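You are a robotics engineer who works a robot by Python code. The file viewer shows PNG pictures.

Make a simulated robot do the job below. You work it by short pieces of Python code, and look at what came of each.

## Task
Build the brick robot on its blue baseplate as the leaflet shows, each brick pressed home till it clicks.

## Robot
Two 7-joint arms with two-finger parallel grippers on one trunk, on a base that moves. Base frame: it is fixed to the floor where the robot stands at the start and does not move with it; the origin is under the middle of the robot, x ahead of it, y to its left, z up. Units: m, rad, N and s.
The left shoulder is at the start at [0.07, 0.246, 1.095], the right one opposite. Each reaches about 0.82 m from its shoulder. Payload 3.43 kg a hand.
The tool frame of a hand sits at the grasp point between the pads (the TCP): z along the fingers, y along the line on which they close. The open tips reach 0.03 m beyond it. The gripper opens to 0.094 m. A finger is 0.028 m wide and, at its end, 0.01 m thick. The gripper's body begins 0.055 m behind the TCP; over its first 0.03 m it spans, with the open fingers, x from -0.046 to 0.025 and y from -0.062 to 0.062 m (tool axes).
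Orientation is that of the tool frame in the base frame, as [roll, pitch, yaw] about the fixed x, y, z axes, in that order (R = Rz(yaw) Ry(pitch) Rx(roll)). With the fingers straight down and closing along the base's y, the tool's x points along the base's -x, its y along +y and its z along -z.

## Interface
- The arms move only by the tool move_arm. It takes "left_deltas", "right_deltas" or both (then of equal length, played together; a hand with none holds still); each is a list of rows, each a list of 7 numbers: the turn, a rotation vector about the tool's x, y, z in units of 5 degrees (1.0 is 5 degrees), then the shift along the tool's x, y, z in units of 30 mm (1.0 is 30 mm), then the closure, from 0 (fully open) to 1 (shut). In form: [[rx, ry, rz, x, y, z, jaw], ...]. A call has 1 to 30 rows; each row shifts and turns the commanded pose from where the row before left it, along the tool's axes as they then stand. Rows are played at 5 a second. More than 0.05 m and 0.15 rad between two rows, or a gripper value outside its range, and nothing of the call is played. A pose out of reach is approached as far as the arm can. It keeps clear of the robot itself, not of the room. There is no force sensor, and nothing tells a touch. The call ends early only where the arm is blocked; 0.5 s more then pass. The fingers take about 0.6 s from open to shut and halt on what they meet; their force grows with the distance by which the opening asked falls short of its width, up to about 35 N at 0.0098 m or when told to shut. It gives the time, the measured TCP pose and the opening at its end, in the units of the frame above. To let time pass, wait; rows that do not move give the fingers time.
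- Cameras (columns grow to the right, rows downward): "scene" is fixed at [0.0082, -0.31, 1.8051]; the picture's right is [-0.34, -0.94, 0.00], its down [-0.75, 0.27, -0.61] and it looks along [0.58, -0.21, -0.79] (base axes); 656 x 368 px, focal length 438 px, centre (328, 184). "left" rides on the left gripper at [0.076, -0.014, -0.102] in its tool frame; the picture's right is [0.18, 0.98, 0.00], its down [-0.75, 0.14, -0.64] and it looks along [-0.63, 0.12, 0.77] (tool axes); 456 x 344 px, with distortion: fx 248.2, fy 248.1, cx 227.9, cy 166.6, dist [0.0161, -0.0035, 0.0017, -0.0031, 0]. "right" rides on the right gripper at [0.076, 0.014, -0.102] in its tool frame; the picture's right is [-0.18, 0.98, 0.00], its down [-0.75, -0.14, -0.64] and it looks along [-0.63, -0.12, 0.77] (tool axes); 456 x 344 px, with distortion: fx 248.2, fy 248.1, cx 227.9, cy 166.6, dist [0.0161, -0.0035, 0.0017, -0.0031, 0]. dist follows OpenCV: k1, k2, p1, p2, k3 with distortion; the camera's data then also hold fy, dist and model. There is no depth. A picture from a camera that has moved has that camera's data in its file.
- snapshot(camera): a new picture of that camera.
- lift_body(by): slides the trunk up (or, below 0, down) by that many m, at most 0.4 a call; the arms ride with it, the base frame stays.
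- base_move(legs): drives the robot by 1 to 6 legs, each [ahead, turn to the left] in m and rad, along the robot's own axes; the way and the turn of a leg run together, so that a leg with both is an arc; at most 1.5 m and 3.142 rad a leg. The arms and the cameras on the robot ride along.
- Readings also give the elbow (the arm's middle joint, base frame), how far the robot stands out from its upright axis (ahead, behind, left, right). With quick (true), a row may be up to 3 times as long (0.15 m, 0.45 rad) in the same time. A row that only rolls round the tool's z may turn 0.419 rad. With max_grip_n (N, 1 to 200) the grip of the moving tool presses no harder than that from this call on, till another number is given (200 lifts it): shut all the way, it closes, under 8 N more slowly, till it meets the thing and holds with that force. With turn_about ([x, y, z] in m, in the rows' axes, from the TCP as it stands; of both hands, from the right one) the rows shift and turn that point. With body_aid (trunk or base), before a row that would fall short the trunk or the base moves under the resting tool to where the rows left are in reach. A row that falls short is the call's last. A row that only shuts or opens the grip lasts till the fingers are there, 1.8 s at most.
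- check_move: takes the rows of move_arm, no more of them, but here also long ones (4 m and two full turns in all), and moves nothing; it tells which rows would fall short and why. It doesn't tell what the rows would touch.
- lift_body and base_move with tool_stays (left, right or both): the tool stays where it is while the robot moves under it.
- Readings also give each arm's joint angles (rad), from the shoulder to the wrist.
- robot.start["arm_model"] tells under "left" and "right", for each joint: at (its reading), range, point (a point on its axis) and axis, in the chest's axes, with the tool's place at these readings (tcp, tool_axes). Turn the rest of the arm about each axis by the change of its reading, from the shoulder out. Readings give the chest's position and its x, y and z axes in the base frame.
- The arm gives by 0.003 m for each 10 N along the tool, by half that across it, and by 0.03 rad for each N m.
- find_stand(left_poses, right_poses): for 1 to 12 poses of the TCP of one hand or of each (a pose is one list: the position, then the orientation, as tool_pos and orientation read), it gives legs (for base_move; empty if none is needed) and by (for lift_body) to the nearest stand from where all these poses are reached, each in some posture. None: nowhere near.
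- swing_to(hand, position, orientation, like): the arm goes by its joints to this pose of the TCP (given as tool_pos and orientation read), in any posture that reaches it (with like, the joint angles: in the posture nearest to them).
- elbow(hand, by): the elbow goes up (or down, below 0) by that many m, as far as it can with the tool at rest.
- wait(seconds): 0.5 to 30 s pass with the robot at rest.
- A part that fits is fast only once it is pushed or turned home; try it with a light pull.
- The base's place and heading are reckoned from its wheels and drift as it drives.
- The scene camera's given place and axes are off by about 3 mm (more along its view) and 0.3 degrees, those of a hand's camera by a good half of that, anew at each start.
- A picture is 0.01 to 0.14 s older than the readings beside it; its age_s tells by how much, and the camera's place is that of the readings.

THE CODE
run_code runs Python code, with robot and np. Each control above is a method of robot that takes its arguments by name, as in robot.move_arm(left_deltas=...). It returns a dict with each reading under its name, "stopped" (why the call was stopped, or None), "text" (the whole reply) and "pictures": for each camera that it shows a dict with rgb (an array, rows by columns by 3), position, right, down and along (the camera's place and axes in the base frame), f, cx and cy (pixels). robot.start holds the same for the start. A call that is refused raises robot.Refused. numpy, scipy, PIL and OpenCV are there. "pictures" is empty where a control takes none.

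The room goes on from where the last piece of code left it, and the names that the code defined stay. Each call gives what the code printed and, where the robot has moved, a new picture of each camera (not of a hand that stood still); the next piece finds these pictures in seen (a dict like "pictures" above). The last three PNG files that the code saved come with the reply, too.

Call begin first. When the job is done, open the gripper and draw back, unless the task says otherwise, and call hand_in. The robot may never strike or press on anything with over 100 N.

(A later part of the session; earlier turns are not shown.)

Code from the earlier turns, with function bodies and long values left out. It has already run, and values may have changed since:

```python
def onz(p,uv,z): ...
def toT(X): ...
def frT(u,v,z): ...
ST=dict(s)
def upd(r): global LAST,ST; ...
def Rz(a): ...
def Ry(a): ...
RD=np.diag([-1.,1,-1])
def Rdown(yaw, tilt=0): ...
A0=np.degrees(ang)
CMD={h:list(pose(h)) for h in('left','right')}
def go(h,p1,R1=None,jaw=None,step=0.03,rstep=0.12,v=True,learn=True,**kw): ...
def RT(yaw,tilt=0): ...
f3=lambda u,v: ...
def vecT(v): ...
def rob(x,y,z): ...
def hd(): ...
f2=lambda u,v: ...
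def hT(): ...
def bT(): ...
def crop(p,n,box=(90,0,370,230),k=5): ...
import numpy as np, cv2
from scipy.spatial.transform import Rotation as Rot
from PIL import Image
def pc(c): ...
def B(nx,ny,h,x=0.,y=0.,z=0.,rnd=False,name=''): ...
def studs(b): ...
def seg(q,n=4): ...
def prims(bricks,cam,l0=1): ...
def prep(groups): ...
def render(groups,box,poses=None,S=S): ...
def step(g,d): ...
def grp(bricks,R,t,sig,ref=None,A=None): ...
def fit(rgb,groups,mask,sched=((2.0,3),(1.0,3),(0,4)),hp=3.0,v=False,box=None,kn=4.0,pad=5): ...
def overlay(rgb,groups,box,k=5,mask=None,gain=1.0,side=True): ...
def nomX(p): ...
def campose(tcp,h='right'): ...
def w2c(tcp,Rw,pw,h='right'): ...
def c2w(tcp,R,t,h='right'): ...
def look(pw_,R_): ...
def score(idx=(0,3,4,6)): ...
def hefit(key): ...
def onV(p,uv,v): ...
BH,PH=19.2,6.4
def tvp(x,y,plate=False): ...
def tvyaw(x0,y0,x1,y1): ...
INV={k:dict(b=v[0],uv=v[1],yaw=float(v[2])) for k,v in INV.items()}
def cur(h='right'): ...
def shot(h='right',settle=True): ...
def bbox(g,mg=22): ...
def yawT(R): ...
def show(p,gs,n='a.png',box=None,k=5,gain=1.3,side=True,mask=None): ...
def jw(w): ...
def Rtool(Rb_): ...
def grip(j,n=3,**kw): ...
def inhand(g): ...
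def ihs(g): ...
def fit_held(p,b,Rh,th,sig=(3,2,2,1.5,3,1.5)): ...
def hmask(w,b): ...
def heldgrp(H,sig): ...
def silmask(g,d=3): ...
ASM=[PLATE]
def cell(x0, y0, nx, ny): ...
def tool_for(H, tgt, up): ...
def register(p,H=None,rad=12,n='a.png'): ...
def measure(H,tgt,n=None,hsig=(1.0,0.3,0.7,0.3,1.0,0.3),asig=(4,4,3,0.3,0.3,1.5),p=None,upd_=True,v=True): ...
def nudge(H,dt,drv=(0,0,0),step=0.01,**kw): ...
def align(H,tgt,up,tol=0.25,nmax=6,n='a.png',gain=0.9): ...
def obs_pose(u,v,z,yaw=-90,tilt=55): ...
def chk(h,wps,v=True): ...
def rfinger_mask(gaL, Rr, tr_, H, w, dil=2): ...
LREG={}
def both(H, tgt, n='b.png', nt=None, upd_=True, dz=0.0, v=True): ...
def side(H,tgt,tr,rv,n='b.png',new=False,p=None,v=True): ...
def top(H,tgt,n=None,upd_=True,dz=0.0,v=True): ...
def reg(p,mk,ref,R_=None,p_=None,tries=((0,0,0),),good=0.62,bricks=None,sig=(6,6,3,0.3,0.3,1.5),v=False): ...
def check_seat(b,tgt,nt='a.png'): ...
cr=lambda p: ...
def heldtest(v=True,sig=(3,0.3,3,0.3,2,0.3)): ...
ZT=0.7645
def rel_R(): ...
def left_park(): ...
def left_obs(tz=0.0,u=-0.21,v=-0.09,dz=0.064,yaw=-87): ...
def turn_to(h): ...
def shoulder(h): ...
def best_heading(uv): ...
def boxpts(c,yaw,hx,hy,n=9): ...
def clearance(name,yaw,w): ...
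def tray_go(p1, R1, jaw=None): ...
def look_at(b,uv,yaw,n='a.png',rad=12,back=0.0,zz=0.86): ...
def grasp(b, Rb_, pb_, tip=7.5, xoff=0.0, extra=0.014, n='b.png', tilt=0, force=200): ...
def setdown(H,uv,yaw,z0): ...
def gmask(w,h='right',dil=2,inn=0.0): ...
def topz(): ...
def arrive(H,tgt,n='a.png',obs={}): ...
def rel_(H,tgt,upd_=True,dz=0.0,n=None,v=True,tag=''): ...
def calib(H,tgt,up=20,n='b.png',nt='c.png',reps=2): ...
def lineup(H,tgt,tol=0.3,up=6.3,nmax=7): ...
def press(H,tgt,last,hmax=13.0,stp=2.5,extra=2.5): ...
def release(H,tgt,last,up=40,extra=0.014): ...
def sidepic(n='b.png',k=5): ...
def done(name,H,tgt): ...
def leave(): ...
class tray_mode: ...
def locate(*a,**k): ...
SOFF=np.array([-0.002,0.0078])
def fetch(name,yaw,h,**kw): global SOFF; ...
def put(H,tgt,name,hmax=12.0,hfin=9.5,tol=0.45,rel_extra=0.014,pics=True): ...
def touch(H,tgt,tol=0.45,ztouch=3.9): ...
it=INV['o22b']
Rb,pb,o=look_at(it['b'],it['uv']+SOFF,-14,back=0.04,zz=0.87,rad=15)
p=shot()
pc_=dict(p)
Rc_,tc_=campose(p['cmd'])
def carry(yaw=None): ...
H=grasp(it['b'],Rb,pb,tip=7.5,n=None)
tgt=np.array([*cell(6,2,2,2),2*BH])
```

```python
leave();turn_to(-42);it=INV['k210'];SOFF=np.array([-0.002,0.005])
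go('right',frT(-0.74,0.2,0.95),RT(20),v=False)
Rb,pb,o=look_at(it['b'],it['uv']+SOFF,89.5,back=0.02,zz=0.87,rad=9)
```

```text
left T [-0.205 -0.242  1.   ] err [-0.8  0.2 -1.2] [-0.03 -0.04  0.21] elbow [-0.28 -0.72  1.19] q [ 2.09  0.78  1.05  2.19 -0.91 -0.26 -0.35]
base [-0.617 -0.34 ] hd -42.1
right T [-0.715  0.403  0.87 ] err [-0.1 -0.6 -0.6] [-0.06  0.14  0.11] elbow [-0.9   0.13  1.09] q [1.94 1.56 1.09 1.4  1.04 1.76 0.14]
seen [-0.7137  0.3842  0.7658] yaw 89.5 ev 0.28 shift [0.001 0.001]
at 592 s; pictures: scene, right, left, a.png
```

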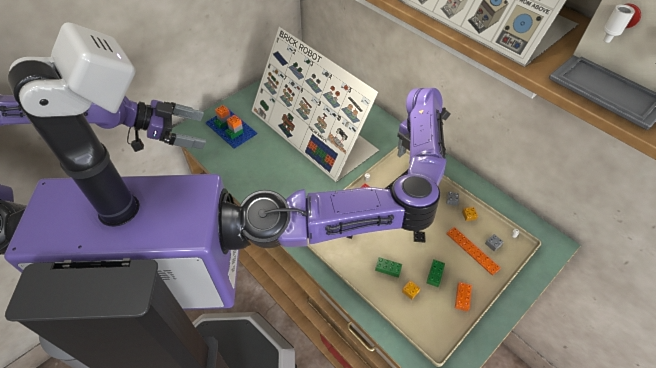

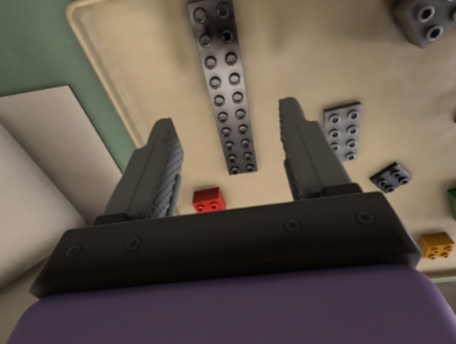

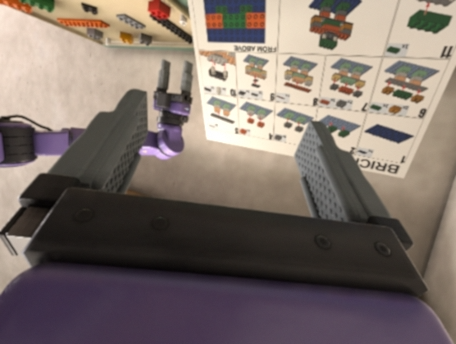

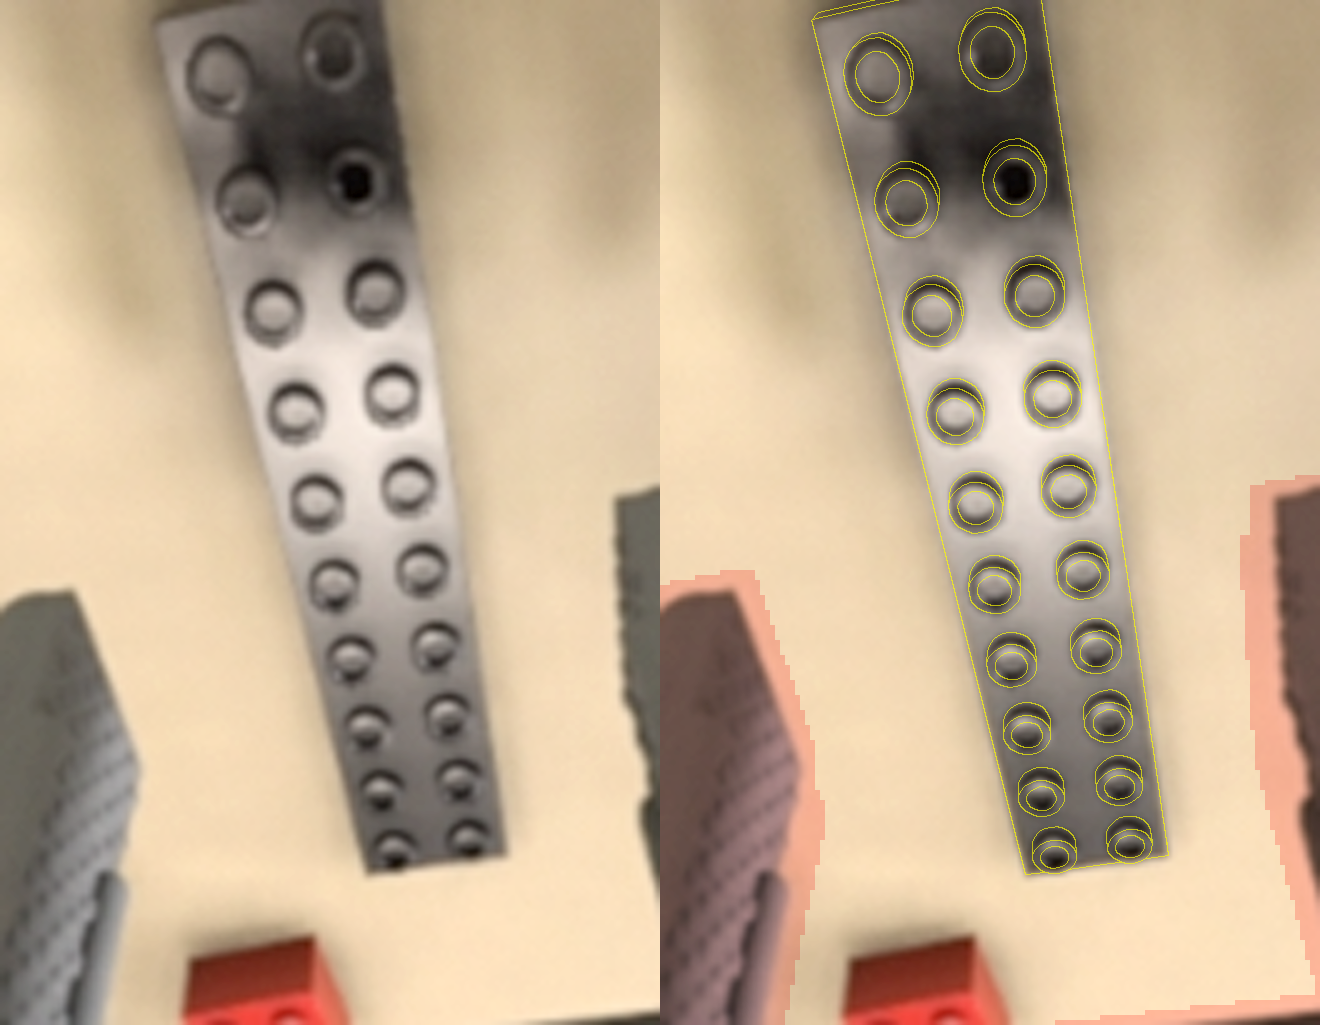

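```python
def grasp(b,Rb_,pb_,tip=7.5,xoff=0.0,extra=0.014,n='b.png',tilt=0,force=200,minev=0.45,ztol=1.0):
    w=b['ny']*0.016;sg=(4,4,1.5,0.2,0.2,0.001 if b['rnd'] else 3)
    def tp(up):
        Rt=Rdown(A0+yawT(Rb_),tilt);return pb_+[0,0,(tip+up)/1000]-Rt@np.array([xoff/1000,0,0.03]),Rt
    def refit():
        p=shot();R_,p_,g,o=locate(p,[b],Rb_,pb_,rad=2,stp=2,sig=sg,key='cmd',nbest=2,mask=gmask(p['w'],dil=1));return R_,p_,g,o,p
    go('right',*tp(b['h']+9-tip+2),jaw=jw(w+extra),learn=False,v=False);Rb_,pb_,g,o,p=refit()
    if o['ev']<minev: show(p,[g],'a.png');raise RuntimeError('poor fit %.2f'%o['ev'])
    go('right',*tp(3),step=0.012,learn=False,v=False);Rb_,pb_,g,o,p=refit()
    for i in range(3):
        go('right',*tp(0),learn=False,v=False);Rb_,pb_,g,o,p=refit();t_,r_=ihs(g);print('before grip',t_,r_,'ev',round(o['ev'],2),'T',toT(pb_).round(4))
        want=Ry(-tilt*0)@np.array([xoff,0,30+tip])
        if abs(t_[1])<1.0 and abs(t_[0]-xoff)<1.5+tip*np.sin(np.radians(abs(tilt))) and abs(t_[2]-30-tip)<ztol+0.3*(tilt!=0): break
    if n: show(p,[g],'a.png')
    grip(jw(w+0.003),2);grip(1,3,max_grip_n=force)
    R_,t_=inhand(g);t_[1]=0.3;rv=Rot.from_matrix(R_@RD.T).as_rotvec();H=dict(b=b,R=Rot.from_rotvec([np.radians(0.2),rv[1],0]).as_matrix()@RD,t=t_)
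    go('right',CMD['right'][0]+[0,0,0.06],learn=False,v=False,step=0.02)
    p=shot();gh=heldgrp(H,(1.5,0.3,0.6,0.2,0.5,0.001 if b['rnd'] else 0.3))
    with tray_mode(): o=fit(p['rgb'],[gh],hmask(0,b),sched=((1.5,3),(0,6)),pad=4)
    H['R'],H['t']=inhand(gh);print('held',*ihs(gh),'ev',round(o['ev'],2),'w',p['w'])
    if n: show(p,[gh],n,mask=hmask(0,b))
    return H
H=grasp(it['b'],Rb,pb,tip=1.0,minev=0.2,ztol=0.6)
```

```text
before grip [-0.48  0.76 30.23] [ 0.26  0.76 -0.11] ev 0.16 T [-0.7142  0.3841  0.7679]
before grip [ 0.52 -0.04 30.55] [ 0.27  0.92 -0.08] ev 0.15 T [-0.7142  0.3847  0.7683]
held [-0.23  0.51 31.34] [ 0.17  1.   -0.04] ev 0.38 w 0.0307
at 601 s; pictures: scene, right, a.png, b.png
```

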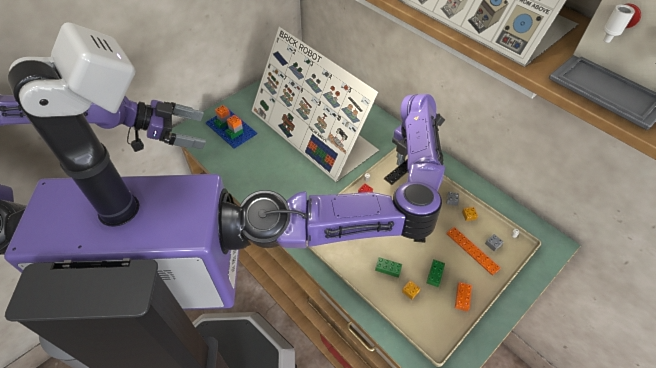

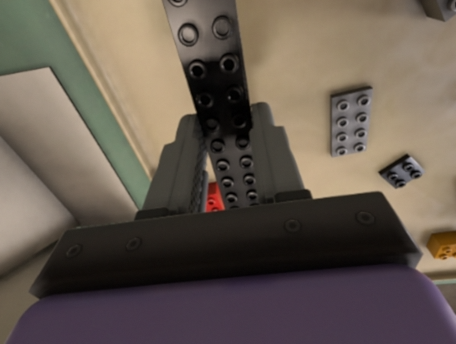

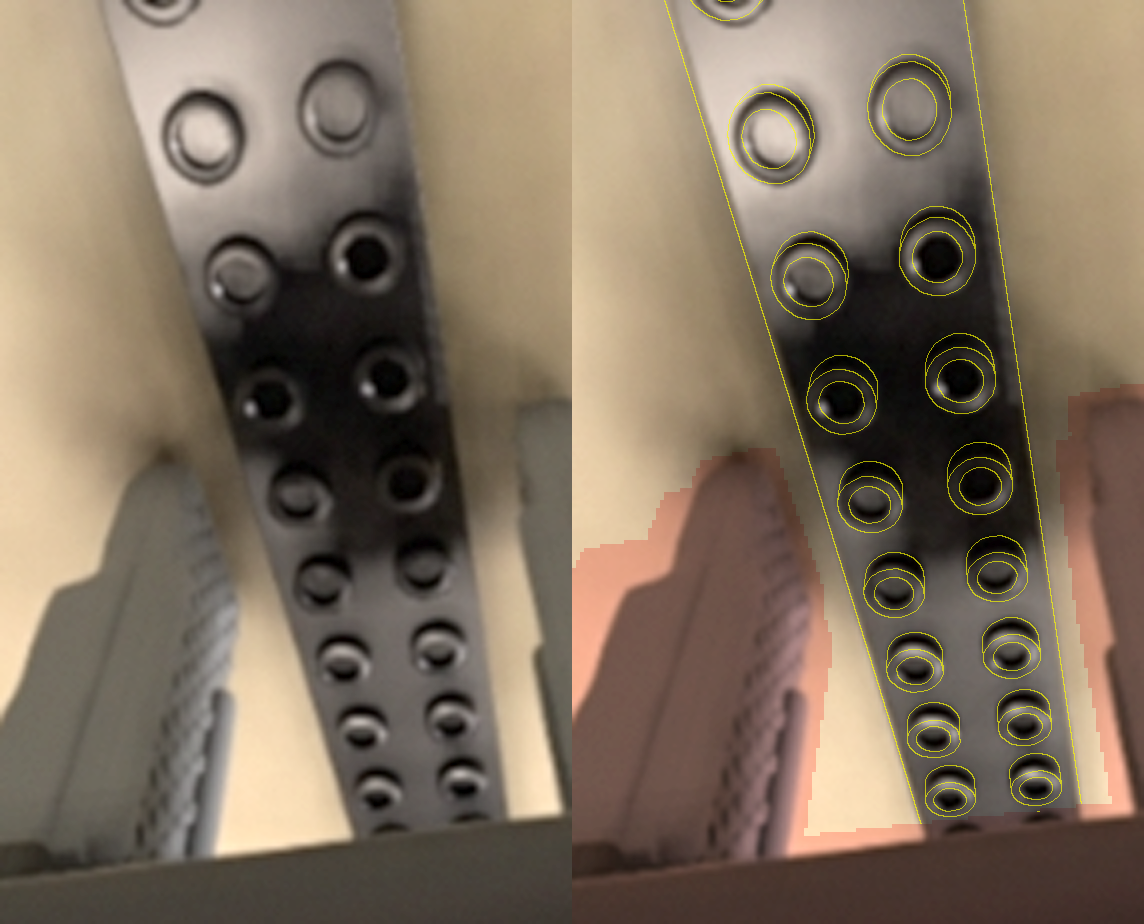

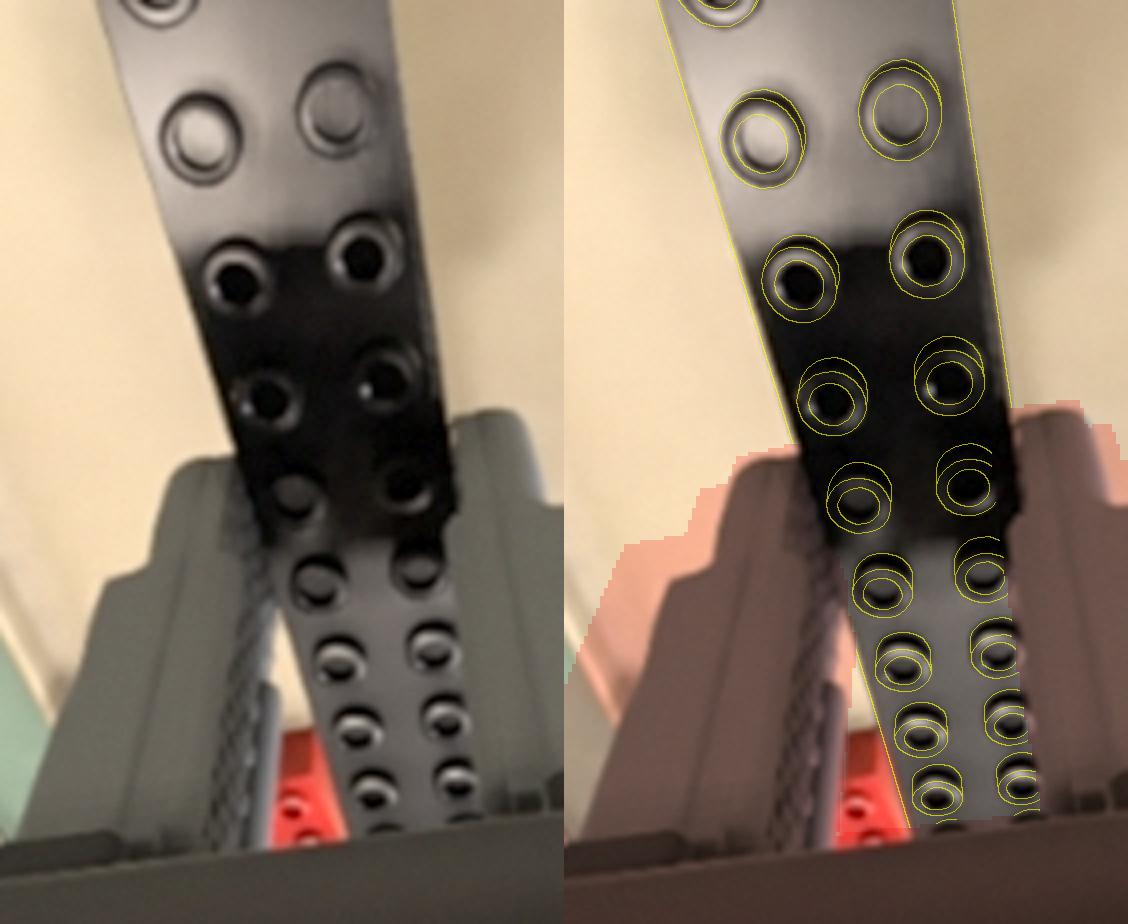

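```python
def calib2(H,tgt,up=18,n='b.png',nt='c.png',reps=2,dup=5,set_=True):
    if up: go('right',*tool_for(H,tgt,up),learn=False,v=False,step=0.015)
    ds=[]
    for i in range(reps):
        tr,rv,d=rel_(H,tgt);ga=d['ga'];gh=heldgrp(H,(1.0,0.3,0.6,0.15,0.25,0.001 if H['b']['rnd'] else 0.3));mk=hmask(0,H['b'])
        o=fit(d['p']['rgb'],[grp(ASM,ga['R'],ga['t'],[0]*6),gh],mk,sched=((1.0,2),(0,5)),box=bbox(gh,8))
        tr=ga['R'].T@(gh['t']-ga['t'])-tgt;rv=Rot.from_matrix(ga['R'].T@gh['R']@Rz(-H.get('rot',0))).as_rotvec(degrees=True)
        Ht=dict(H,R=inhand(gh)[0],t=inhand(gh)[1]);t2,r2,pl=side(Ht,tgt,tr,rv,n,v=False)
        rayd=ga['R'].T@(gh['t']+gh['R']@[0,0,H['b']['h']*.7]);rayd/=-rayd[2]
        tf=np.array([t2[0],tr[1]-(t2[2]-tr[2])*rayd[1],t2[2]]);rf=np.array([rv[0],r2[1],rv[2]])
        Rf,tff=inhand(dict(R=ga['R']@Rot.from_rotvec(np.radians(rf)).as_matrix()@Rz(H.get('rot',0)),t=ga['R']@(tgt+tf)+ga['t']))
        print('calib2: top inhand',*ihs(gh),'ev',round(o['ev'],2),'| top',tr.round(2),rv.round(2),'side',t2.round(2),round(r2[1],2),'ev',LREG['ev'],'-> inhand',tff.round(2),Rot.from_matrix(Rf@RD.T).as_rotvec(degrees=True).round(2))
        ds.append((Ht['R'],Ht['t'],Rf,tff))
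        if i<reps-1: nudge(H,-(tf-[0,0,tf[2]-dup]),-rf*[0,1,1])
    if nt: show(d['p'],[ga,gh],nt,box=(130,0,330,215),mask=mk)
    if set_:
        H['top']=dict(R=Rot.from_matrix([x[0] for x in ds]).mean().as_matrix(),t=np.mean([x[1] for x in ds],0))
        H['R']=Rot.from_matrix([x[2] for x in ds]).mean().as_matrix();H['t']=np.mean([x[3] for x in ds],0)
tgt=np.array([0,0,3*BH]);arrive(H,tgt,n='a.png',obs=dict(dz=0.04,u=-0.19));calib2(H,tgt)
```

```text
right T [-0.604  0.183  1.   ] err [-0.5 -0.9 -1.9] [0.38 0.   0.13] elbow [-0.91  0.11  1.08] q [2.69 1.67 0.8  2.21 0.77 2.44 2.65]
base [-0.617 -0.346] hd -9.1
right T [-0.201  0.142  0.914] err [-0.1  0.2 -0.5] [0.04 0.03 0.03] elbow [-0.5   0.13  1.26] q [2.65 0.78 0.08 1.73 1.95 1.18 2.85]
reg shift [-2.4 -1.5  3.9] yaw 0.31 tilt [ 0.06  0.26 -0.  ] ev 0.68
left T [-0.168  0.026  0.882] err [-0.1  1.3 -2.1] [-0.16  0.2  -0.06] elbow [-0.25 -0.45  1.08] q [ 1.56 -0.19  1.2   1.11 -0.96 -0.24 -0.37]
 rel [-2.09  0.36 18.64] rot [0.1  0.16 0.02] | ev 0.72 dev [-2.1  0.4  0.6] slip 0
calib2: top inhand [ 0.05  0.5  31.6 ] [0.31 0.53 0.03] ev 0.67 | top [-2.36  0.35 18.37] [-0.05 -0.32 -0.05] side [-1.81  0.43 18.49] -0.54 ev 0.73 -> inhand [-0.5   0.51 31.49] [0.31 0.3  0.03]
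 rel [ 0.48 -0.91 12.76] rot [0.04 0.63 0.11] | ev 0.72 dev [ 0.8 -0.9 -0.9] slip 0
calib2: top inhand [-0.15  0.38 31.9 ] [ 0.43  0.29 -0.03] ev 0.7 | top [ 0.41 -1.04 12.2 ] [-0.22 -0.08  0.11] side [ 0.59 -1.05 12.49] -0.07 ev 0.68 -> inhand [-0.34  0.41 31.61] [ 0.43  0.31 -0.03]
at 623 s; pictures: scene, right, left, a.png, b.png, c.png
```

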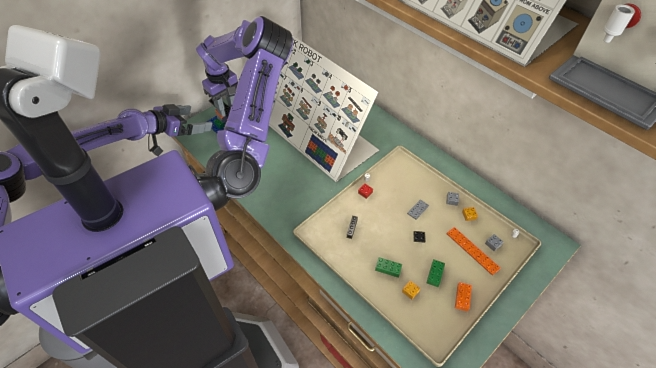

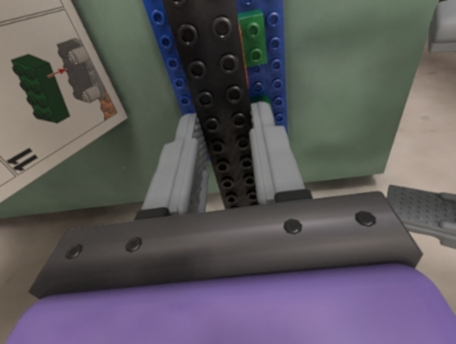

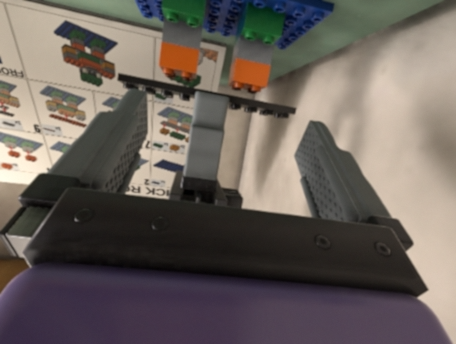

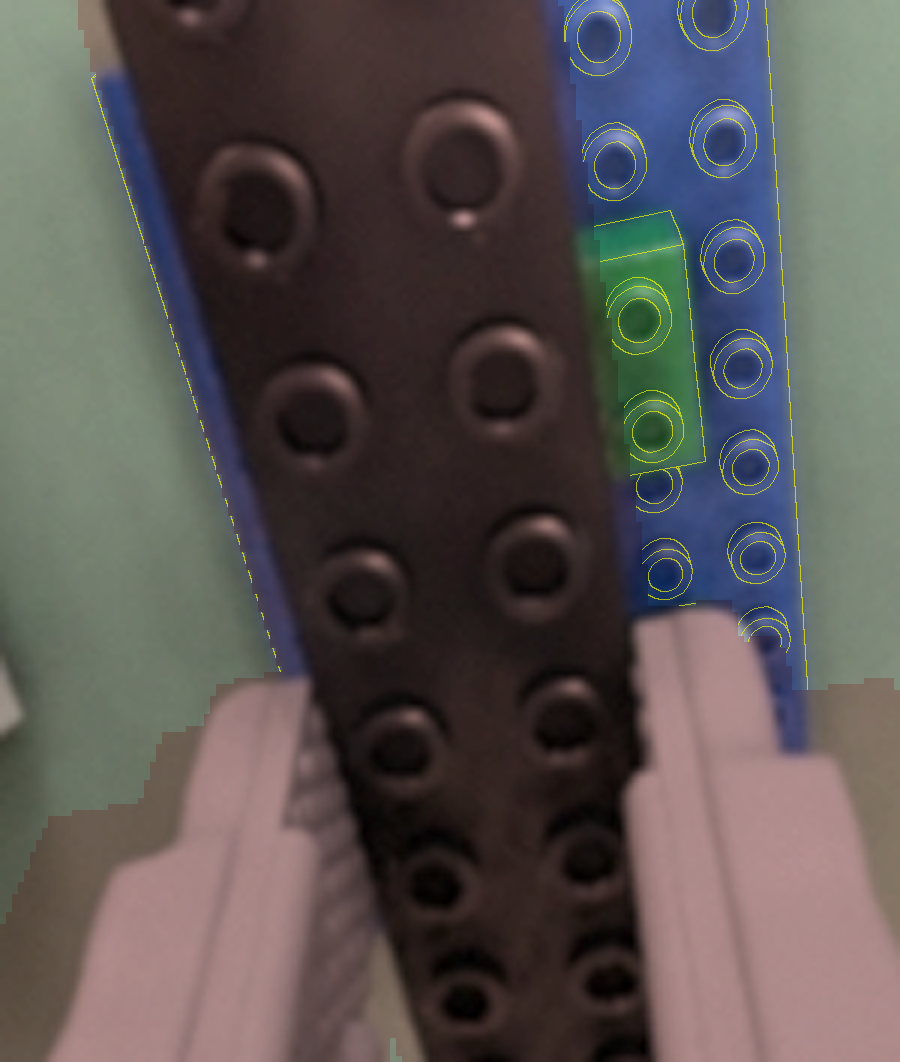

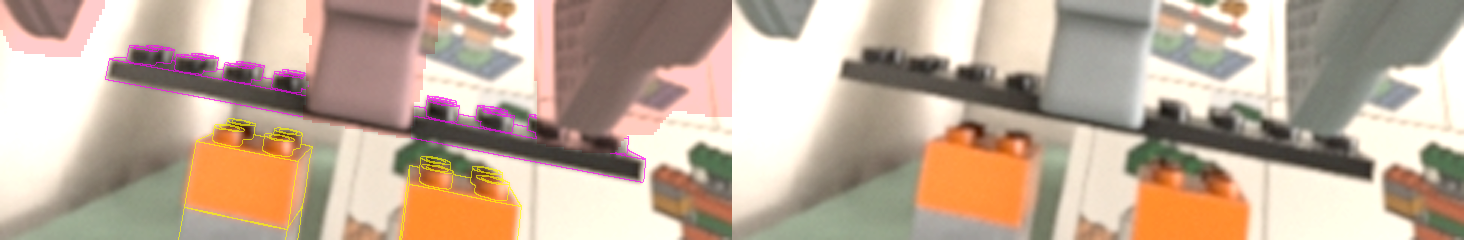

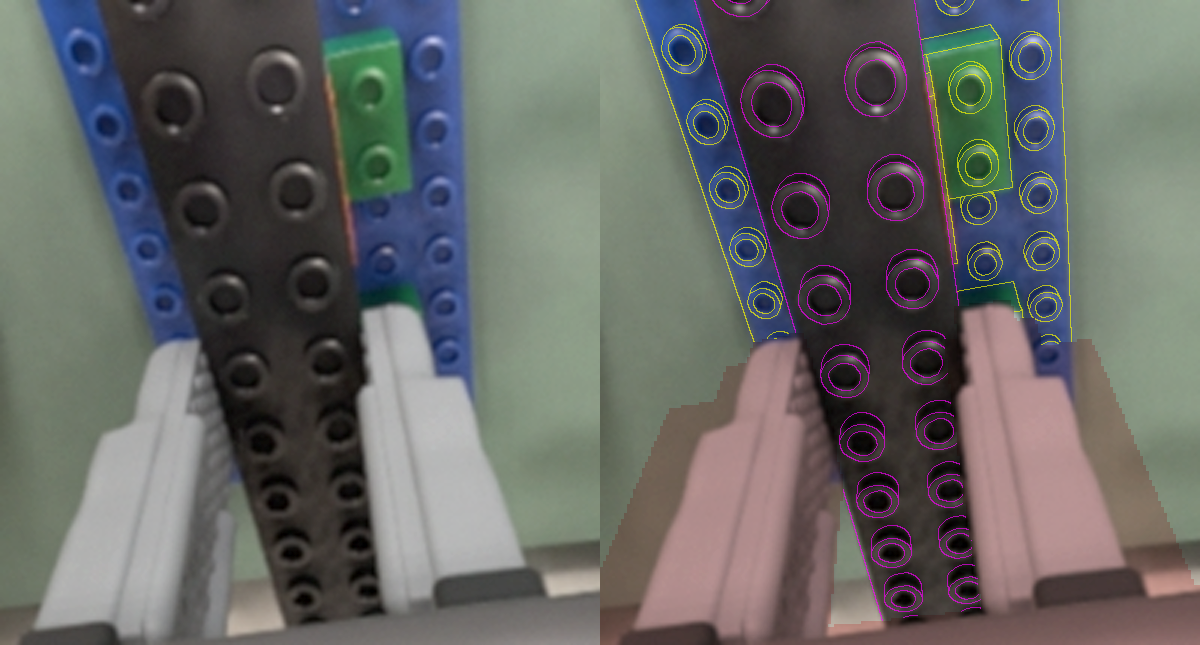

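```python
_=lineup(H,tgt,tol=0.5,nmax=5);_=touch(H,tgt)
if max(abs(_[0][:2]))<0.6: _=press(H,tgt,_,hmax=15)
side(H,tgt,_[0],_[1],'b.png');
```

```text
al rel [0.29 0.71 7.05] rot [-0.14  0.07  0.09] | ev 0.72 dev [0.2 0.8 0.4] slip -0.02
  al rel [ 0.04 -0.2   6.66] rot [-0.16  0.11  0.06] | ev 0.73 dev [-0.  -0.4  0.2] slip -0.02
  touch rel [0.99 0.08 5.91] rot [-0.15  0.19  0.08] | ev 0.71 dev [0.9 0.3 1.3] slip -0.01
  touch rel [ 0.31 -0.8   5.69] rot [-0.25  0.09 -0.  ] | ev 0.73 dev [ 0.9 -0.6  2.4] slip -0.03
  touch rel [0.43 0.33 4.33] rot [-0.1   0.13  0.06] | ev 0.72 dev [1.2 0.1 2.1] slip -0.01
  press rel [0.36 0.4  4.27] rot [-0.3   0.33  0.17] | ev 0.72 dev [1.1 0.1 4.6] slip -0.02
  press rel [0.27 0.35 4.18] rot [-0.4   0.21  0.19] | ev 0.72 dev [1.  0.1 7. ] slip -0.01
  press rel [0.35 0.39 4.16] rot [-0.5   0.13  0.17] | ev 0.72 dev [1.1 0.1 9.5] slip 0.01
  press rel [0.57 0.31 4.02] rot [-0.49  0.2   0.17] | ev 0.72 dev [ 1.3  0.  11.8] slip 0.03
  press rel [ 0.49 -0.44  1.46] rot [-0.25 -0.05 -0.12] | ev 0.73 dev [ 1.2 -0.7 11.8] slip 0.13
  press rel [ 0.56 -0.26  0.29] rot [-0.43  0.14 -0.09] | ev 0.71 dev [ 1.3 -0.5 13.1] slip 0.14
  press rel [ 0.54 -0.32 -0.22] rot [-0.41  0.09 -0.1 ] | ev 0.72 dev [ 1.3 -0.6 15.1] slip 0.26
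   side [ 0.07 -0.33  0.04] [-0.34  0.03 -0.01] ev 0.72 sd [0.07 0.02]
at 636 s; pictures: scene, right, b.png
```

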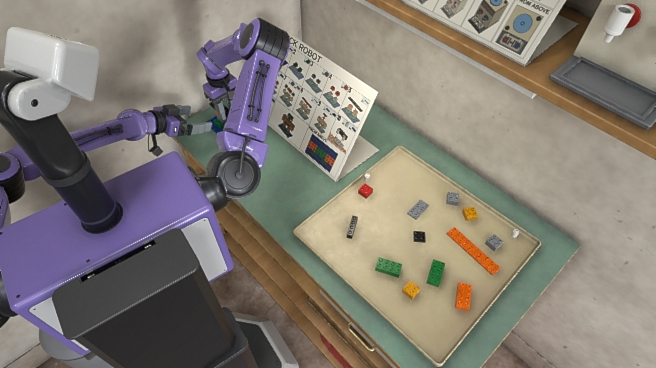

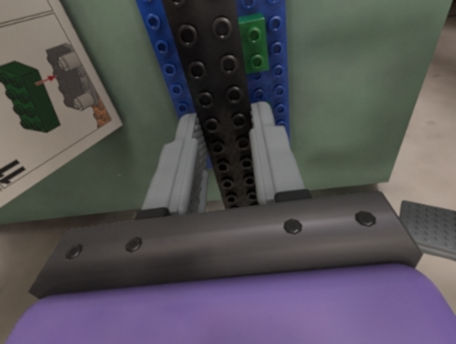

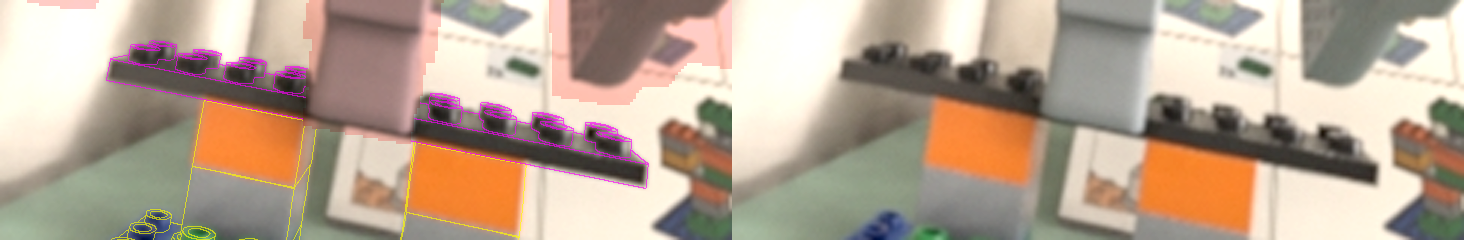

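```python
release(H,tgt,_);check_seat(H['b'],tgt);sidepic(k=4);done('k210',H,tgt)
def allfit(p,h='right',n=None,R0=None,t0=None):
    # fit the whole build, then each top part's height on its own
    mk=gmask(p['w'] if h=='right' else 0.094,h,3)
    g=grp(ASM,R0,t0,(3,3,3,0.5,0.5,1));o=fit(p['rgb'],[g],mk,sched=((1.5,3),(0,4)))
    if n:
        box=bbox(g,10);k=min(6,1400//(box[2]-box[0]),1100//(box[3]-box[1]));im=overlay(p['rgb'],[g],box,k,mk,1.3,False);Image.fromarray(im[::-1,::-1].copy() if h=='left' else im).save(n)
    return g,o
```

```text
seat: rel [-0.25 -0.25 -0.26] -> z if x=0: -0.77 rot [ 0.24 -0.27  0.04] ev 0.67
at 640 s; pictures: scene, right, a.png, b.png
```

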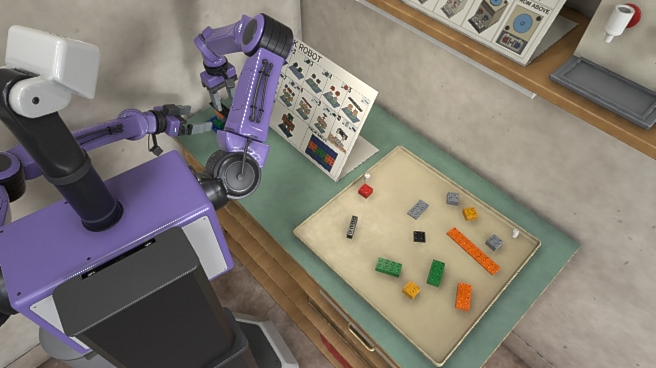

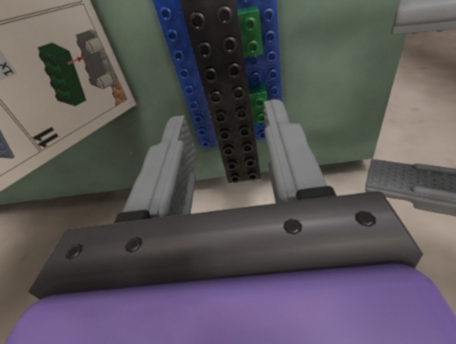

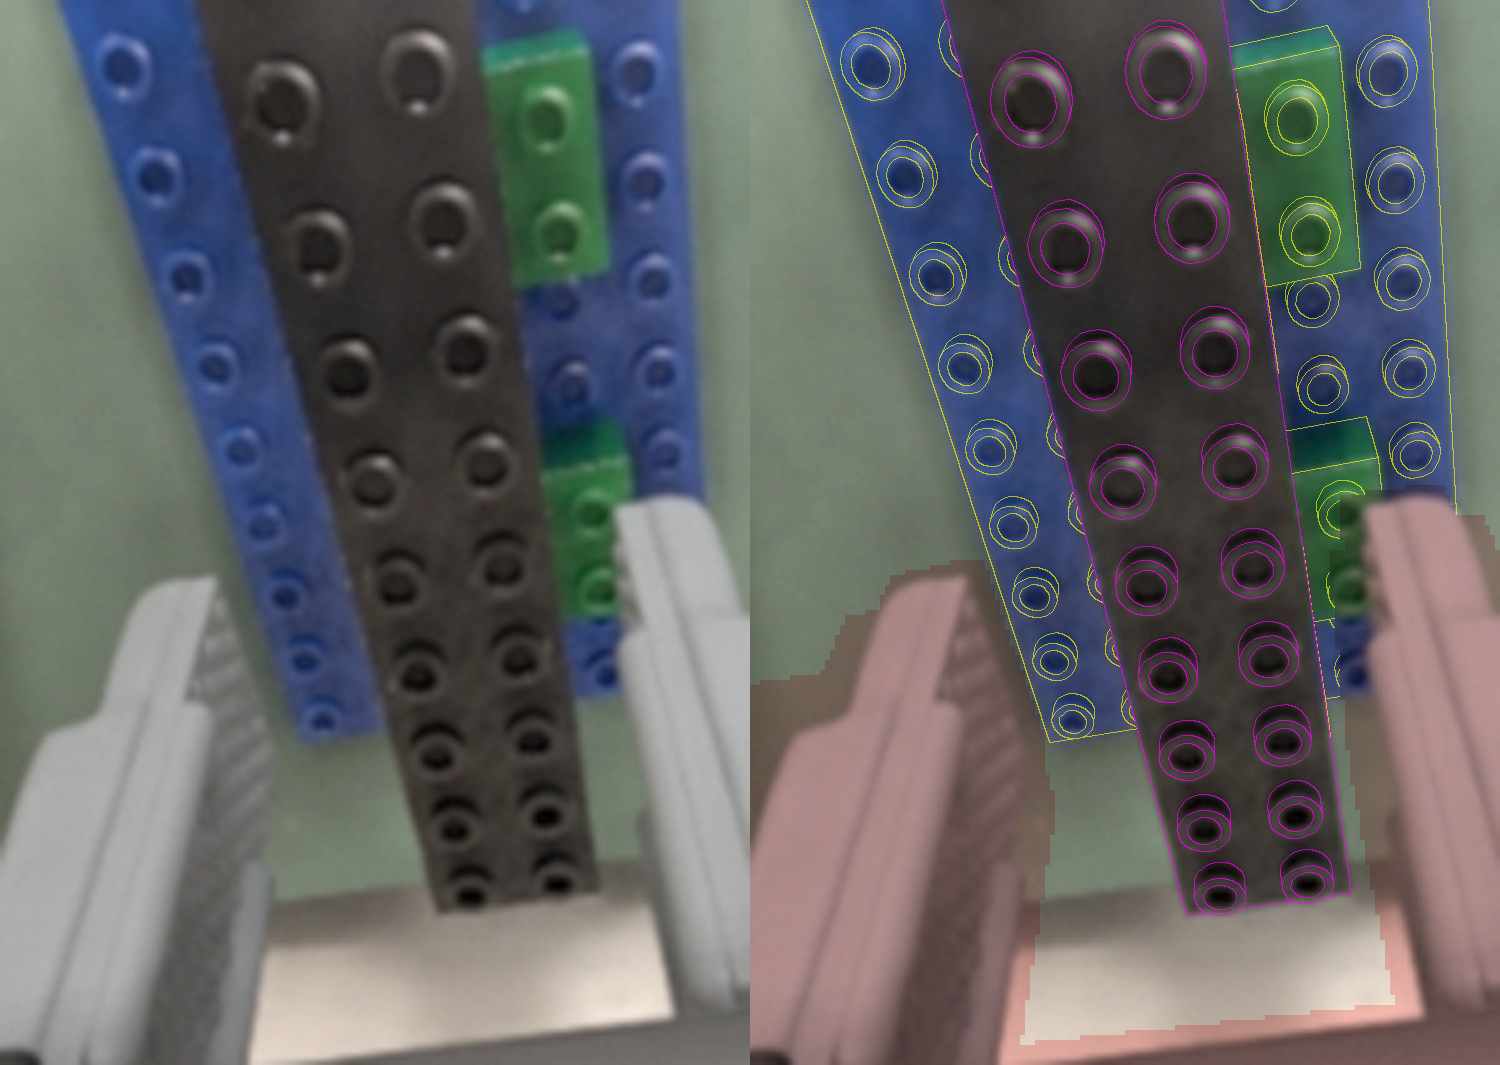

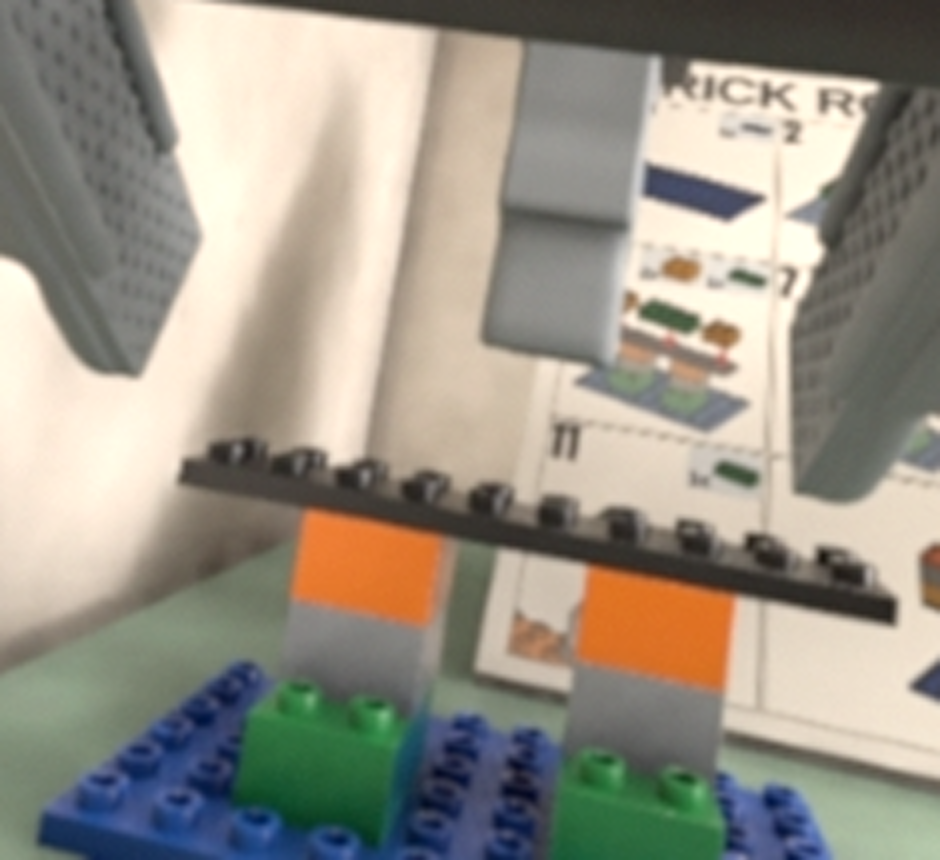

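```python
Z4=3*BH+PH;YB=0.2
leave();H=fetch('g24b',25,-72,n=None)
tgt=np.array([0,0,Z4]);arrive(H,tgt,n=None,obs=dict(dz=0.04,u=-0.2));calib2(H,tgt);H['t'][1]+=YB
```

```text
left T [-0.202 -0.249  1.   ] err [ 2.7  1.2 -0.4] [-0.1  -0.16  0.13] elbow [-0.28 -0.73  1.18] q [ 2.02  0.81  1.12  2.17 -0.96 -0.31 -0.31]
base [-0.617 -0.343] hd -71.9
right T [-0.875  0.129  0.86 ] err [-0.9  1.5 -0.5] [ 0.13  0.16 -0.13] elbow [-1.11 -0.12  1.05] q [2.36 1.76 0.69 2.23 0.78 1.92 1.36]
seen [-0.8779  0.132   0.7676] yaw 26.9 ev 0.73 shift [-0.0029  0.0035]
before grip [ 0.43 -0.43 37.94] [ 0.25 -0.36  0.08] ev 0.42 T [-0.8774  0.1316  0.7648]
held [ 0.22  0.39 37.65] [0.31 0.12 0.09] ev 0.75 w 0.0303
right T [-0.866  0.118  1.   ] err [-0.2 -0.5 -0.6] [ 0.15 -0.33  0.13] elbow [-1.1  -0.1   1.08] q [2.62 1.68 0.86 2.22 0.78 2.43 2.66]
base [-0.616 -0.344] hd -8.1
right T [-0.201  0.141  0.93 ] err [-0.9 -0.8 -0.2] [-0.15 -0.22  0.04] elbow [-0.51  0.13  1.27] q [2.72 0.8  0.04 1.76 1.92 1.25 2.83]
reg shift [3.6 0.7 0.2] yaw 0.54 tilt [ 0.09  0.43 -0.  ] ev 0.68
left T [-0.172  0.026  0.887] err [-0.9 -2.4 -1.6] [ 0.06  0.41 -0.21] elbow [-0.25 -0.45  1.08] q [ 1.56 -0.22  1.21  1.09 -0.97 -0.26 -0.34]
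 rel [-0.46  1.6  17.41] rot [ 0.14  0.56 -0.01] | ev 0.64 dev [-0.6  1.6 -0.6] slip 0
calib2: top inhand [-0.3   0.29 38.63] [ 0.27 -0.21 -0.02] ev 0.78 | top [ 0.05  1.5  16.42] [0.18 0.22 0.1 ] side [-0.11  1.47 17.79] 0.75 ev 0.77 -> inhand [-0.13  0.45 37.27] [ 0.27  0.31 -0.02]
 rel [-0.04 -0.61 11.46] rot [ 0.18 -0.1  -0.08] | ev 0.65 dev [ 0.3 -0.5 -0.9] slip 0
calib2: top inhand [-0.3   0.28 38.67] [ 0.29 -0.21  0.07] ev 0.77 | top [ 0.48 -0.71 10.45] [ 0.2  -0.44 -0.05] side [ 0.1  -0.7  11.92] 0.16 ev 0.77 -> inhand [ 0.07  0.46 37.2 ] [0.29 0.38 0.07]
at 682 s; pictures: scene, right, left, a.png, b.png, c.png
```

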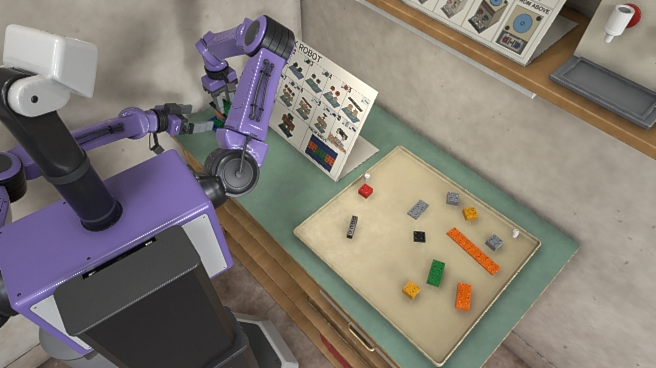

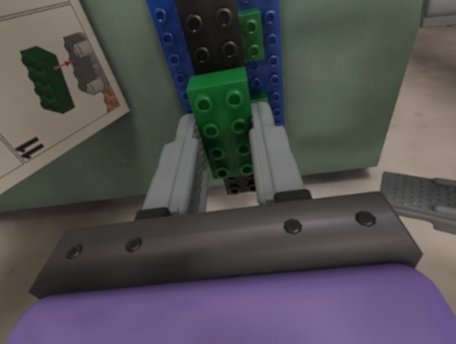

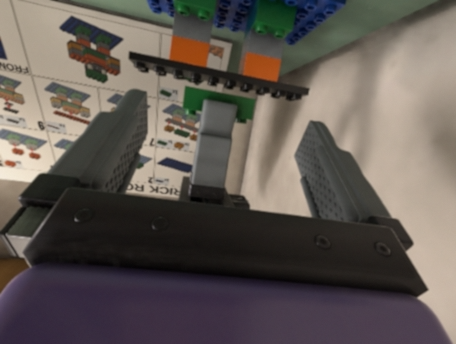

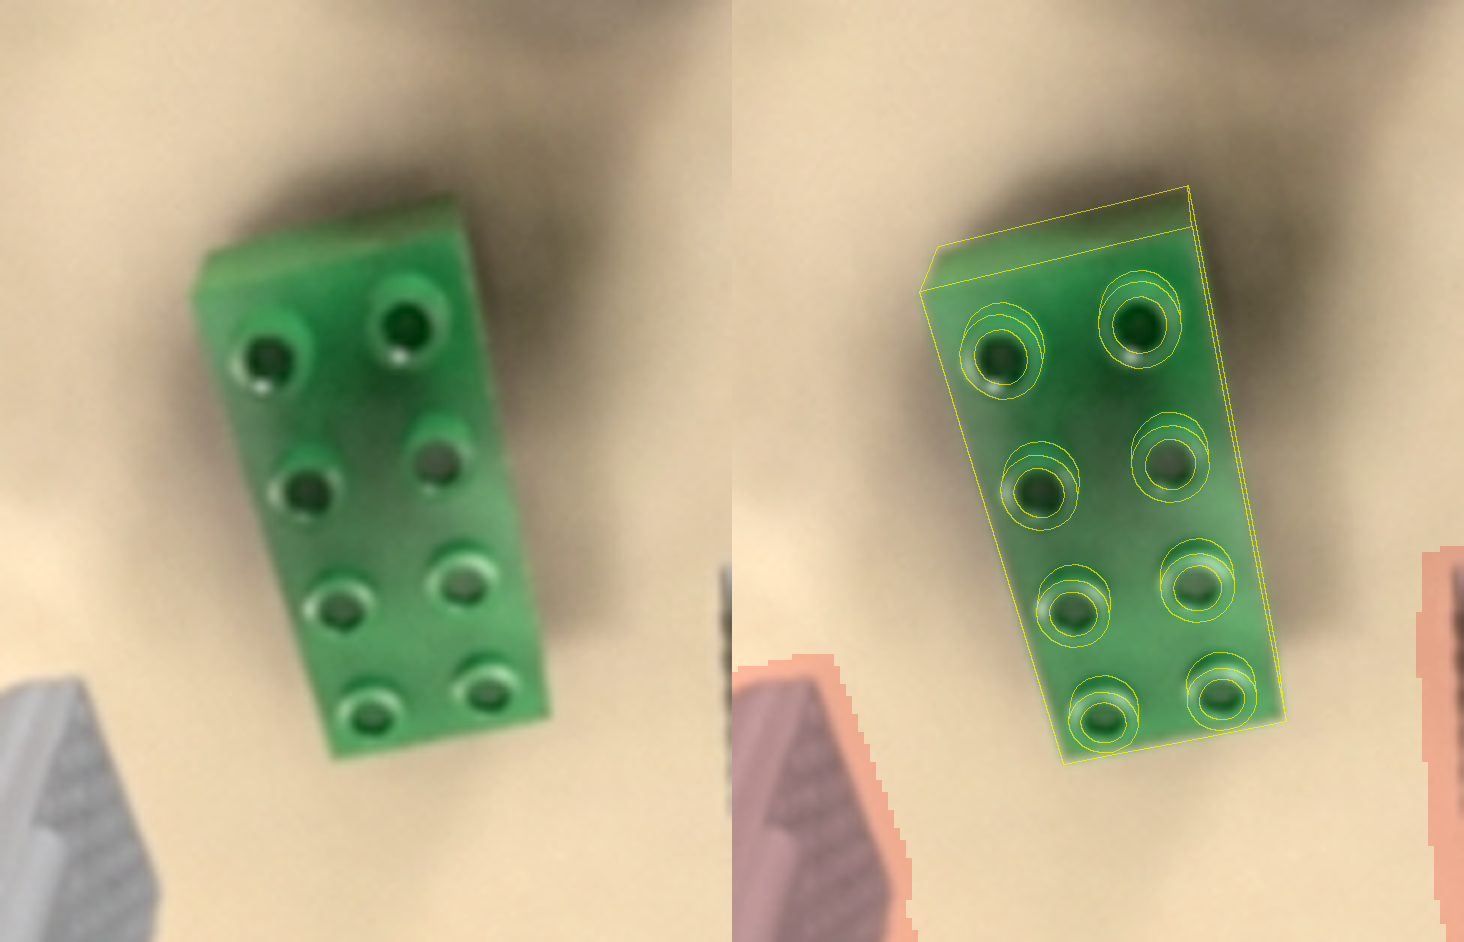

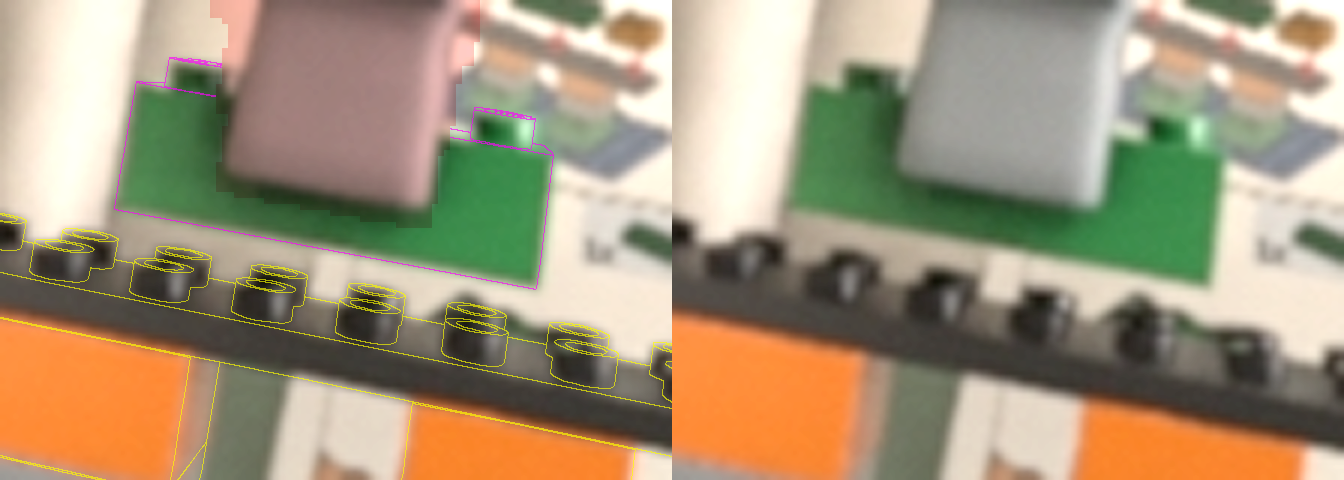

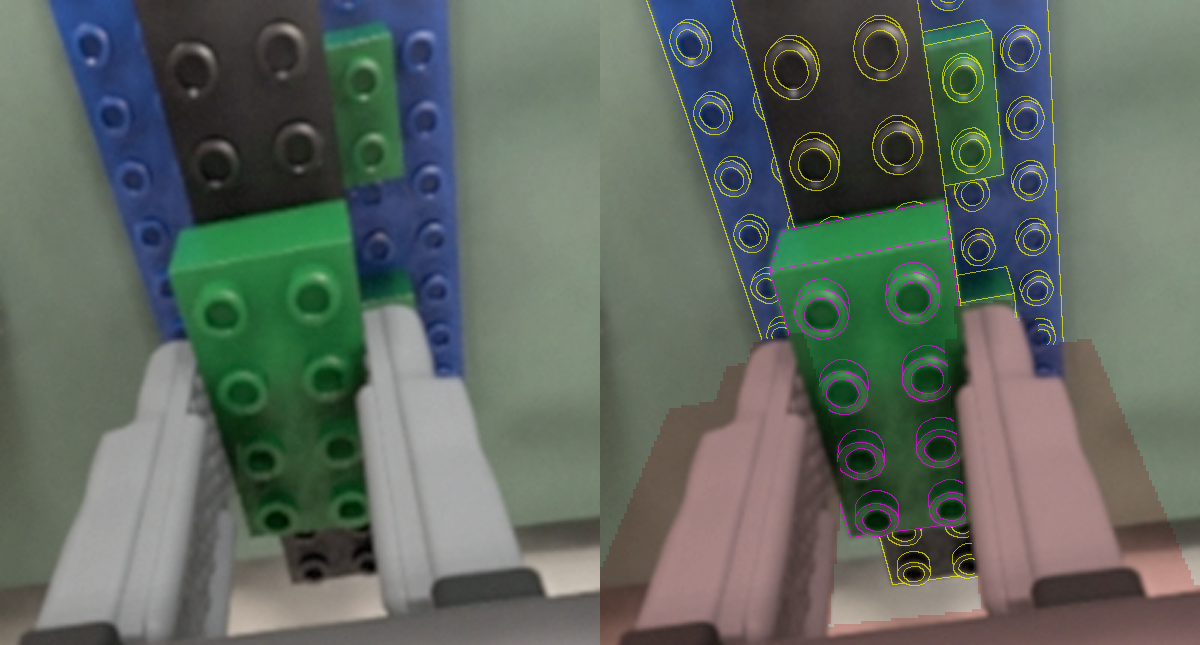

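```python
def press(H,tgt,last,hmax=13.0,stp=2.5,extra=2.5):
    tr,rv,d=last;home=0
    for i in range(18):
        held=d['dev'][2]
        if held+(extra if home else stp)*0.6>hmax: break
        s_=extra if home else stp;lat=np.zeros(2)
        if tr[2]>3.75 and held>2.0:
            lat=-1.0*tr[:2]*(abs(tr[:2])>0.15);s_=1.2
        nudge(H,[lat[0],lat[1],-s_],step=0.003)
        if LAST.get('bad'): break
        tr,rv,d=rel_(H,tgt,upd_=False,dz=held+s_*0.7,tag='  press')
        if home: break
        if tr[2]+max(-d['slip'],0)*(d['slip']<-1.2)<1.0: home=1
    return tr,rv,d,home
put(H,tgt,'g24b',hmax=16,hfin=13)
```

```text
al rel [ 0.28 -0.55  7.25] rot [0.19 0.12 0.04] | ev 0.65 dev [ 0.3 -0.5  0.7] slip -0.02
  al rel [ 1.05 -0.07  6.01] rot [0.19 0.13 0.02] | ev 0.65 dev [ 1.   0.1 -0.5] slip -0.01
  al rel [-0.32 -0.35  6.78] rot [0.2  0.11 0.  ] | ev 0.66 dev [-0.6 -0.3  0.6] slip -0.03
  touch rel [-0.23  0.76  4.62] rot [0.17 0.07 0.03] | ev 0.67 dev [-0.1  0.9  0. ] slip -0.02
  touch rel [ 0.4  -0.31  4.73] rot [0.21 0.12 0.03] | ev 0.65 dev [0.4 0.3 0.1] slip -0.0
  touch rel [0.62 0.2  3.56] rot [ 0.1  -0.   -0.07] | ev 0.67 dev [0.9 0.6 0.7] slip -0.03
  touch rel [0.6  0.23 3.52] rot [ 0.07  0.02 -0.06] | ev 0.67 dev [1.2 0.8 0.7] slip -0.02
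  touch rel [0.6  0.17 3.43] rot [ 0.19 -0.01 -0.09] | ev 0.67 dev [1.6 0.8 0.6] slip -0.01
  touch rel [0.63 0.18 3.46] rot [ 0.17  0.02 -0.1 ] | ev 0.67 dev [2.  1.  0.6] slip -0.02
  touch rel [0.63 0.17 3.41] rot [ 0.18  0.01 -0.11] | ev 0.67 dev [2.3 1.1 0.6] slip -0.01
  touch rel [0.62 0.18 3.39] rot [ 0.18  0.01 -0.11] | ev 0.67 dev [2.7 1.2 0.6] slip -0.01
  touch rel [0.61 0.21 3.46] rot [ 0.16  0.03 -0.09] | ev 0.66 dev [3.1 1.3 0.6] slip -0.0
NOT CENTRED
at 695 s; pictures: scene, right
```

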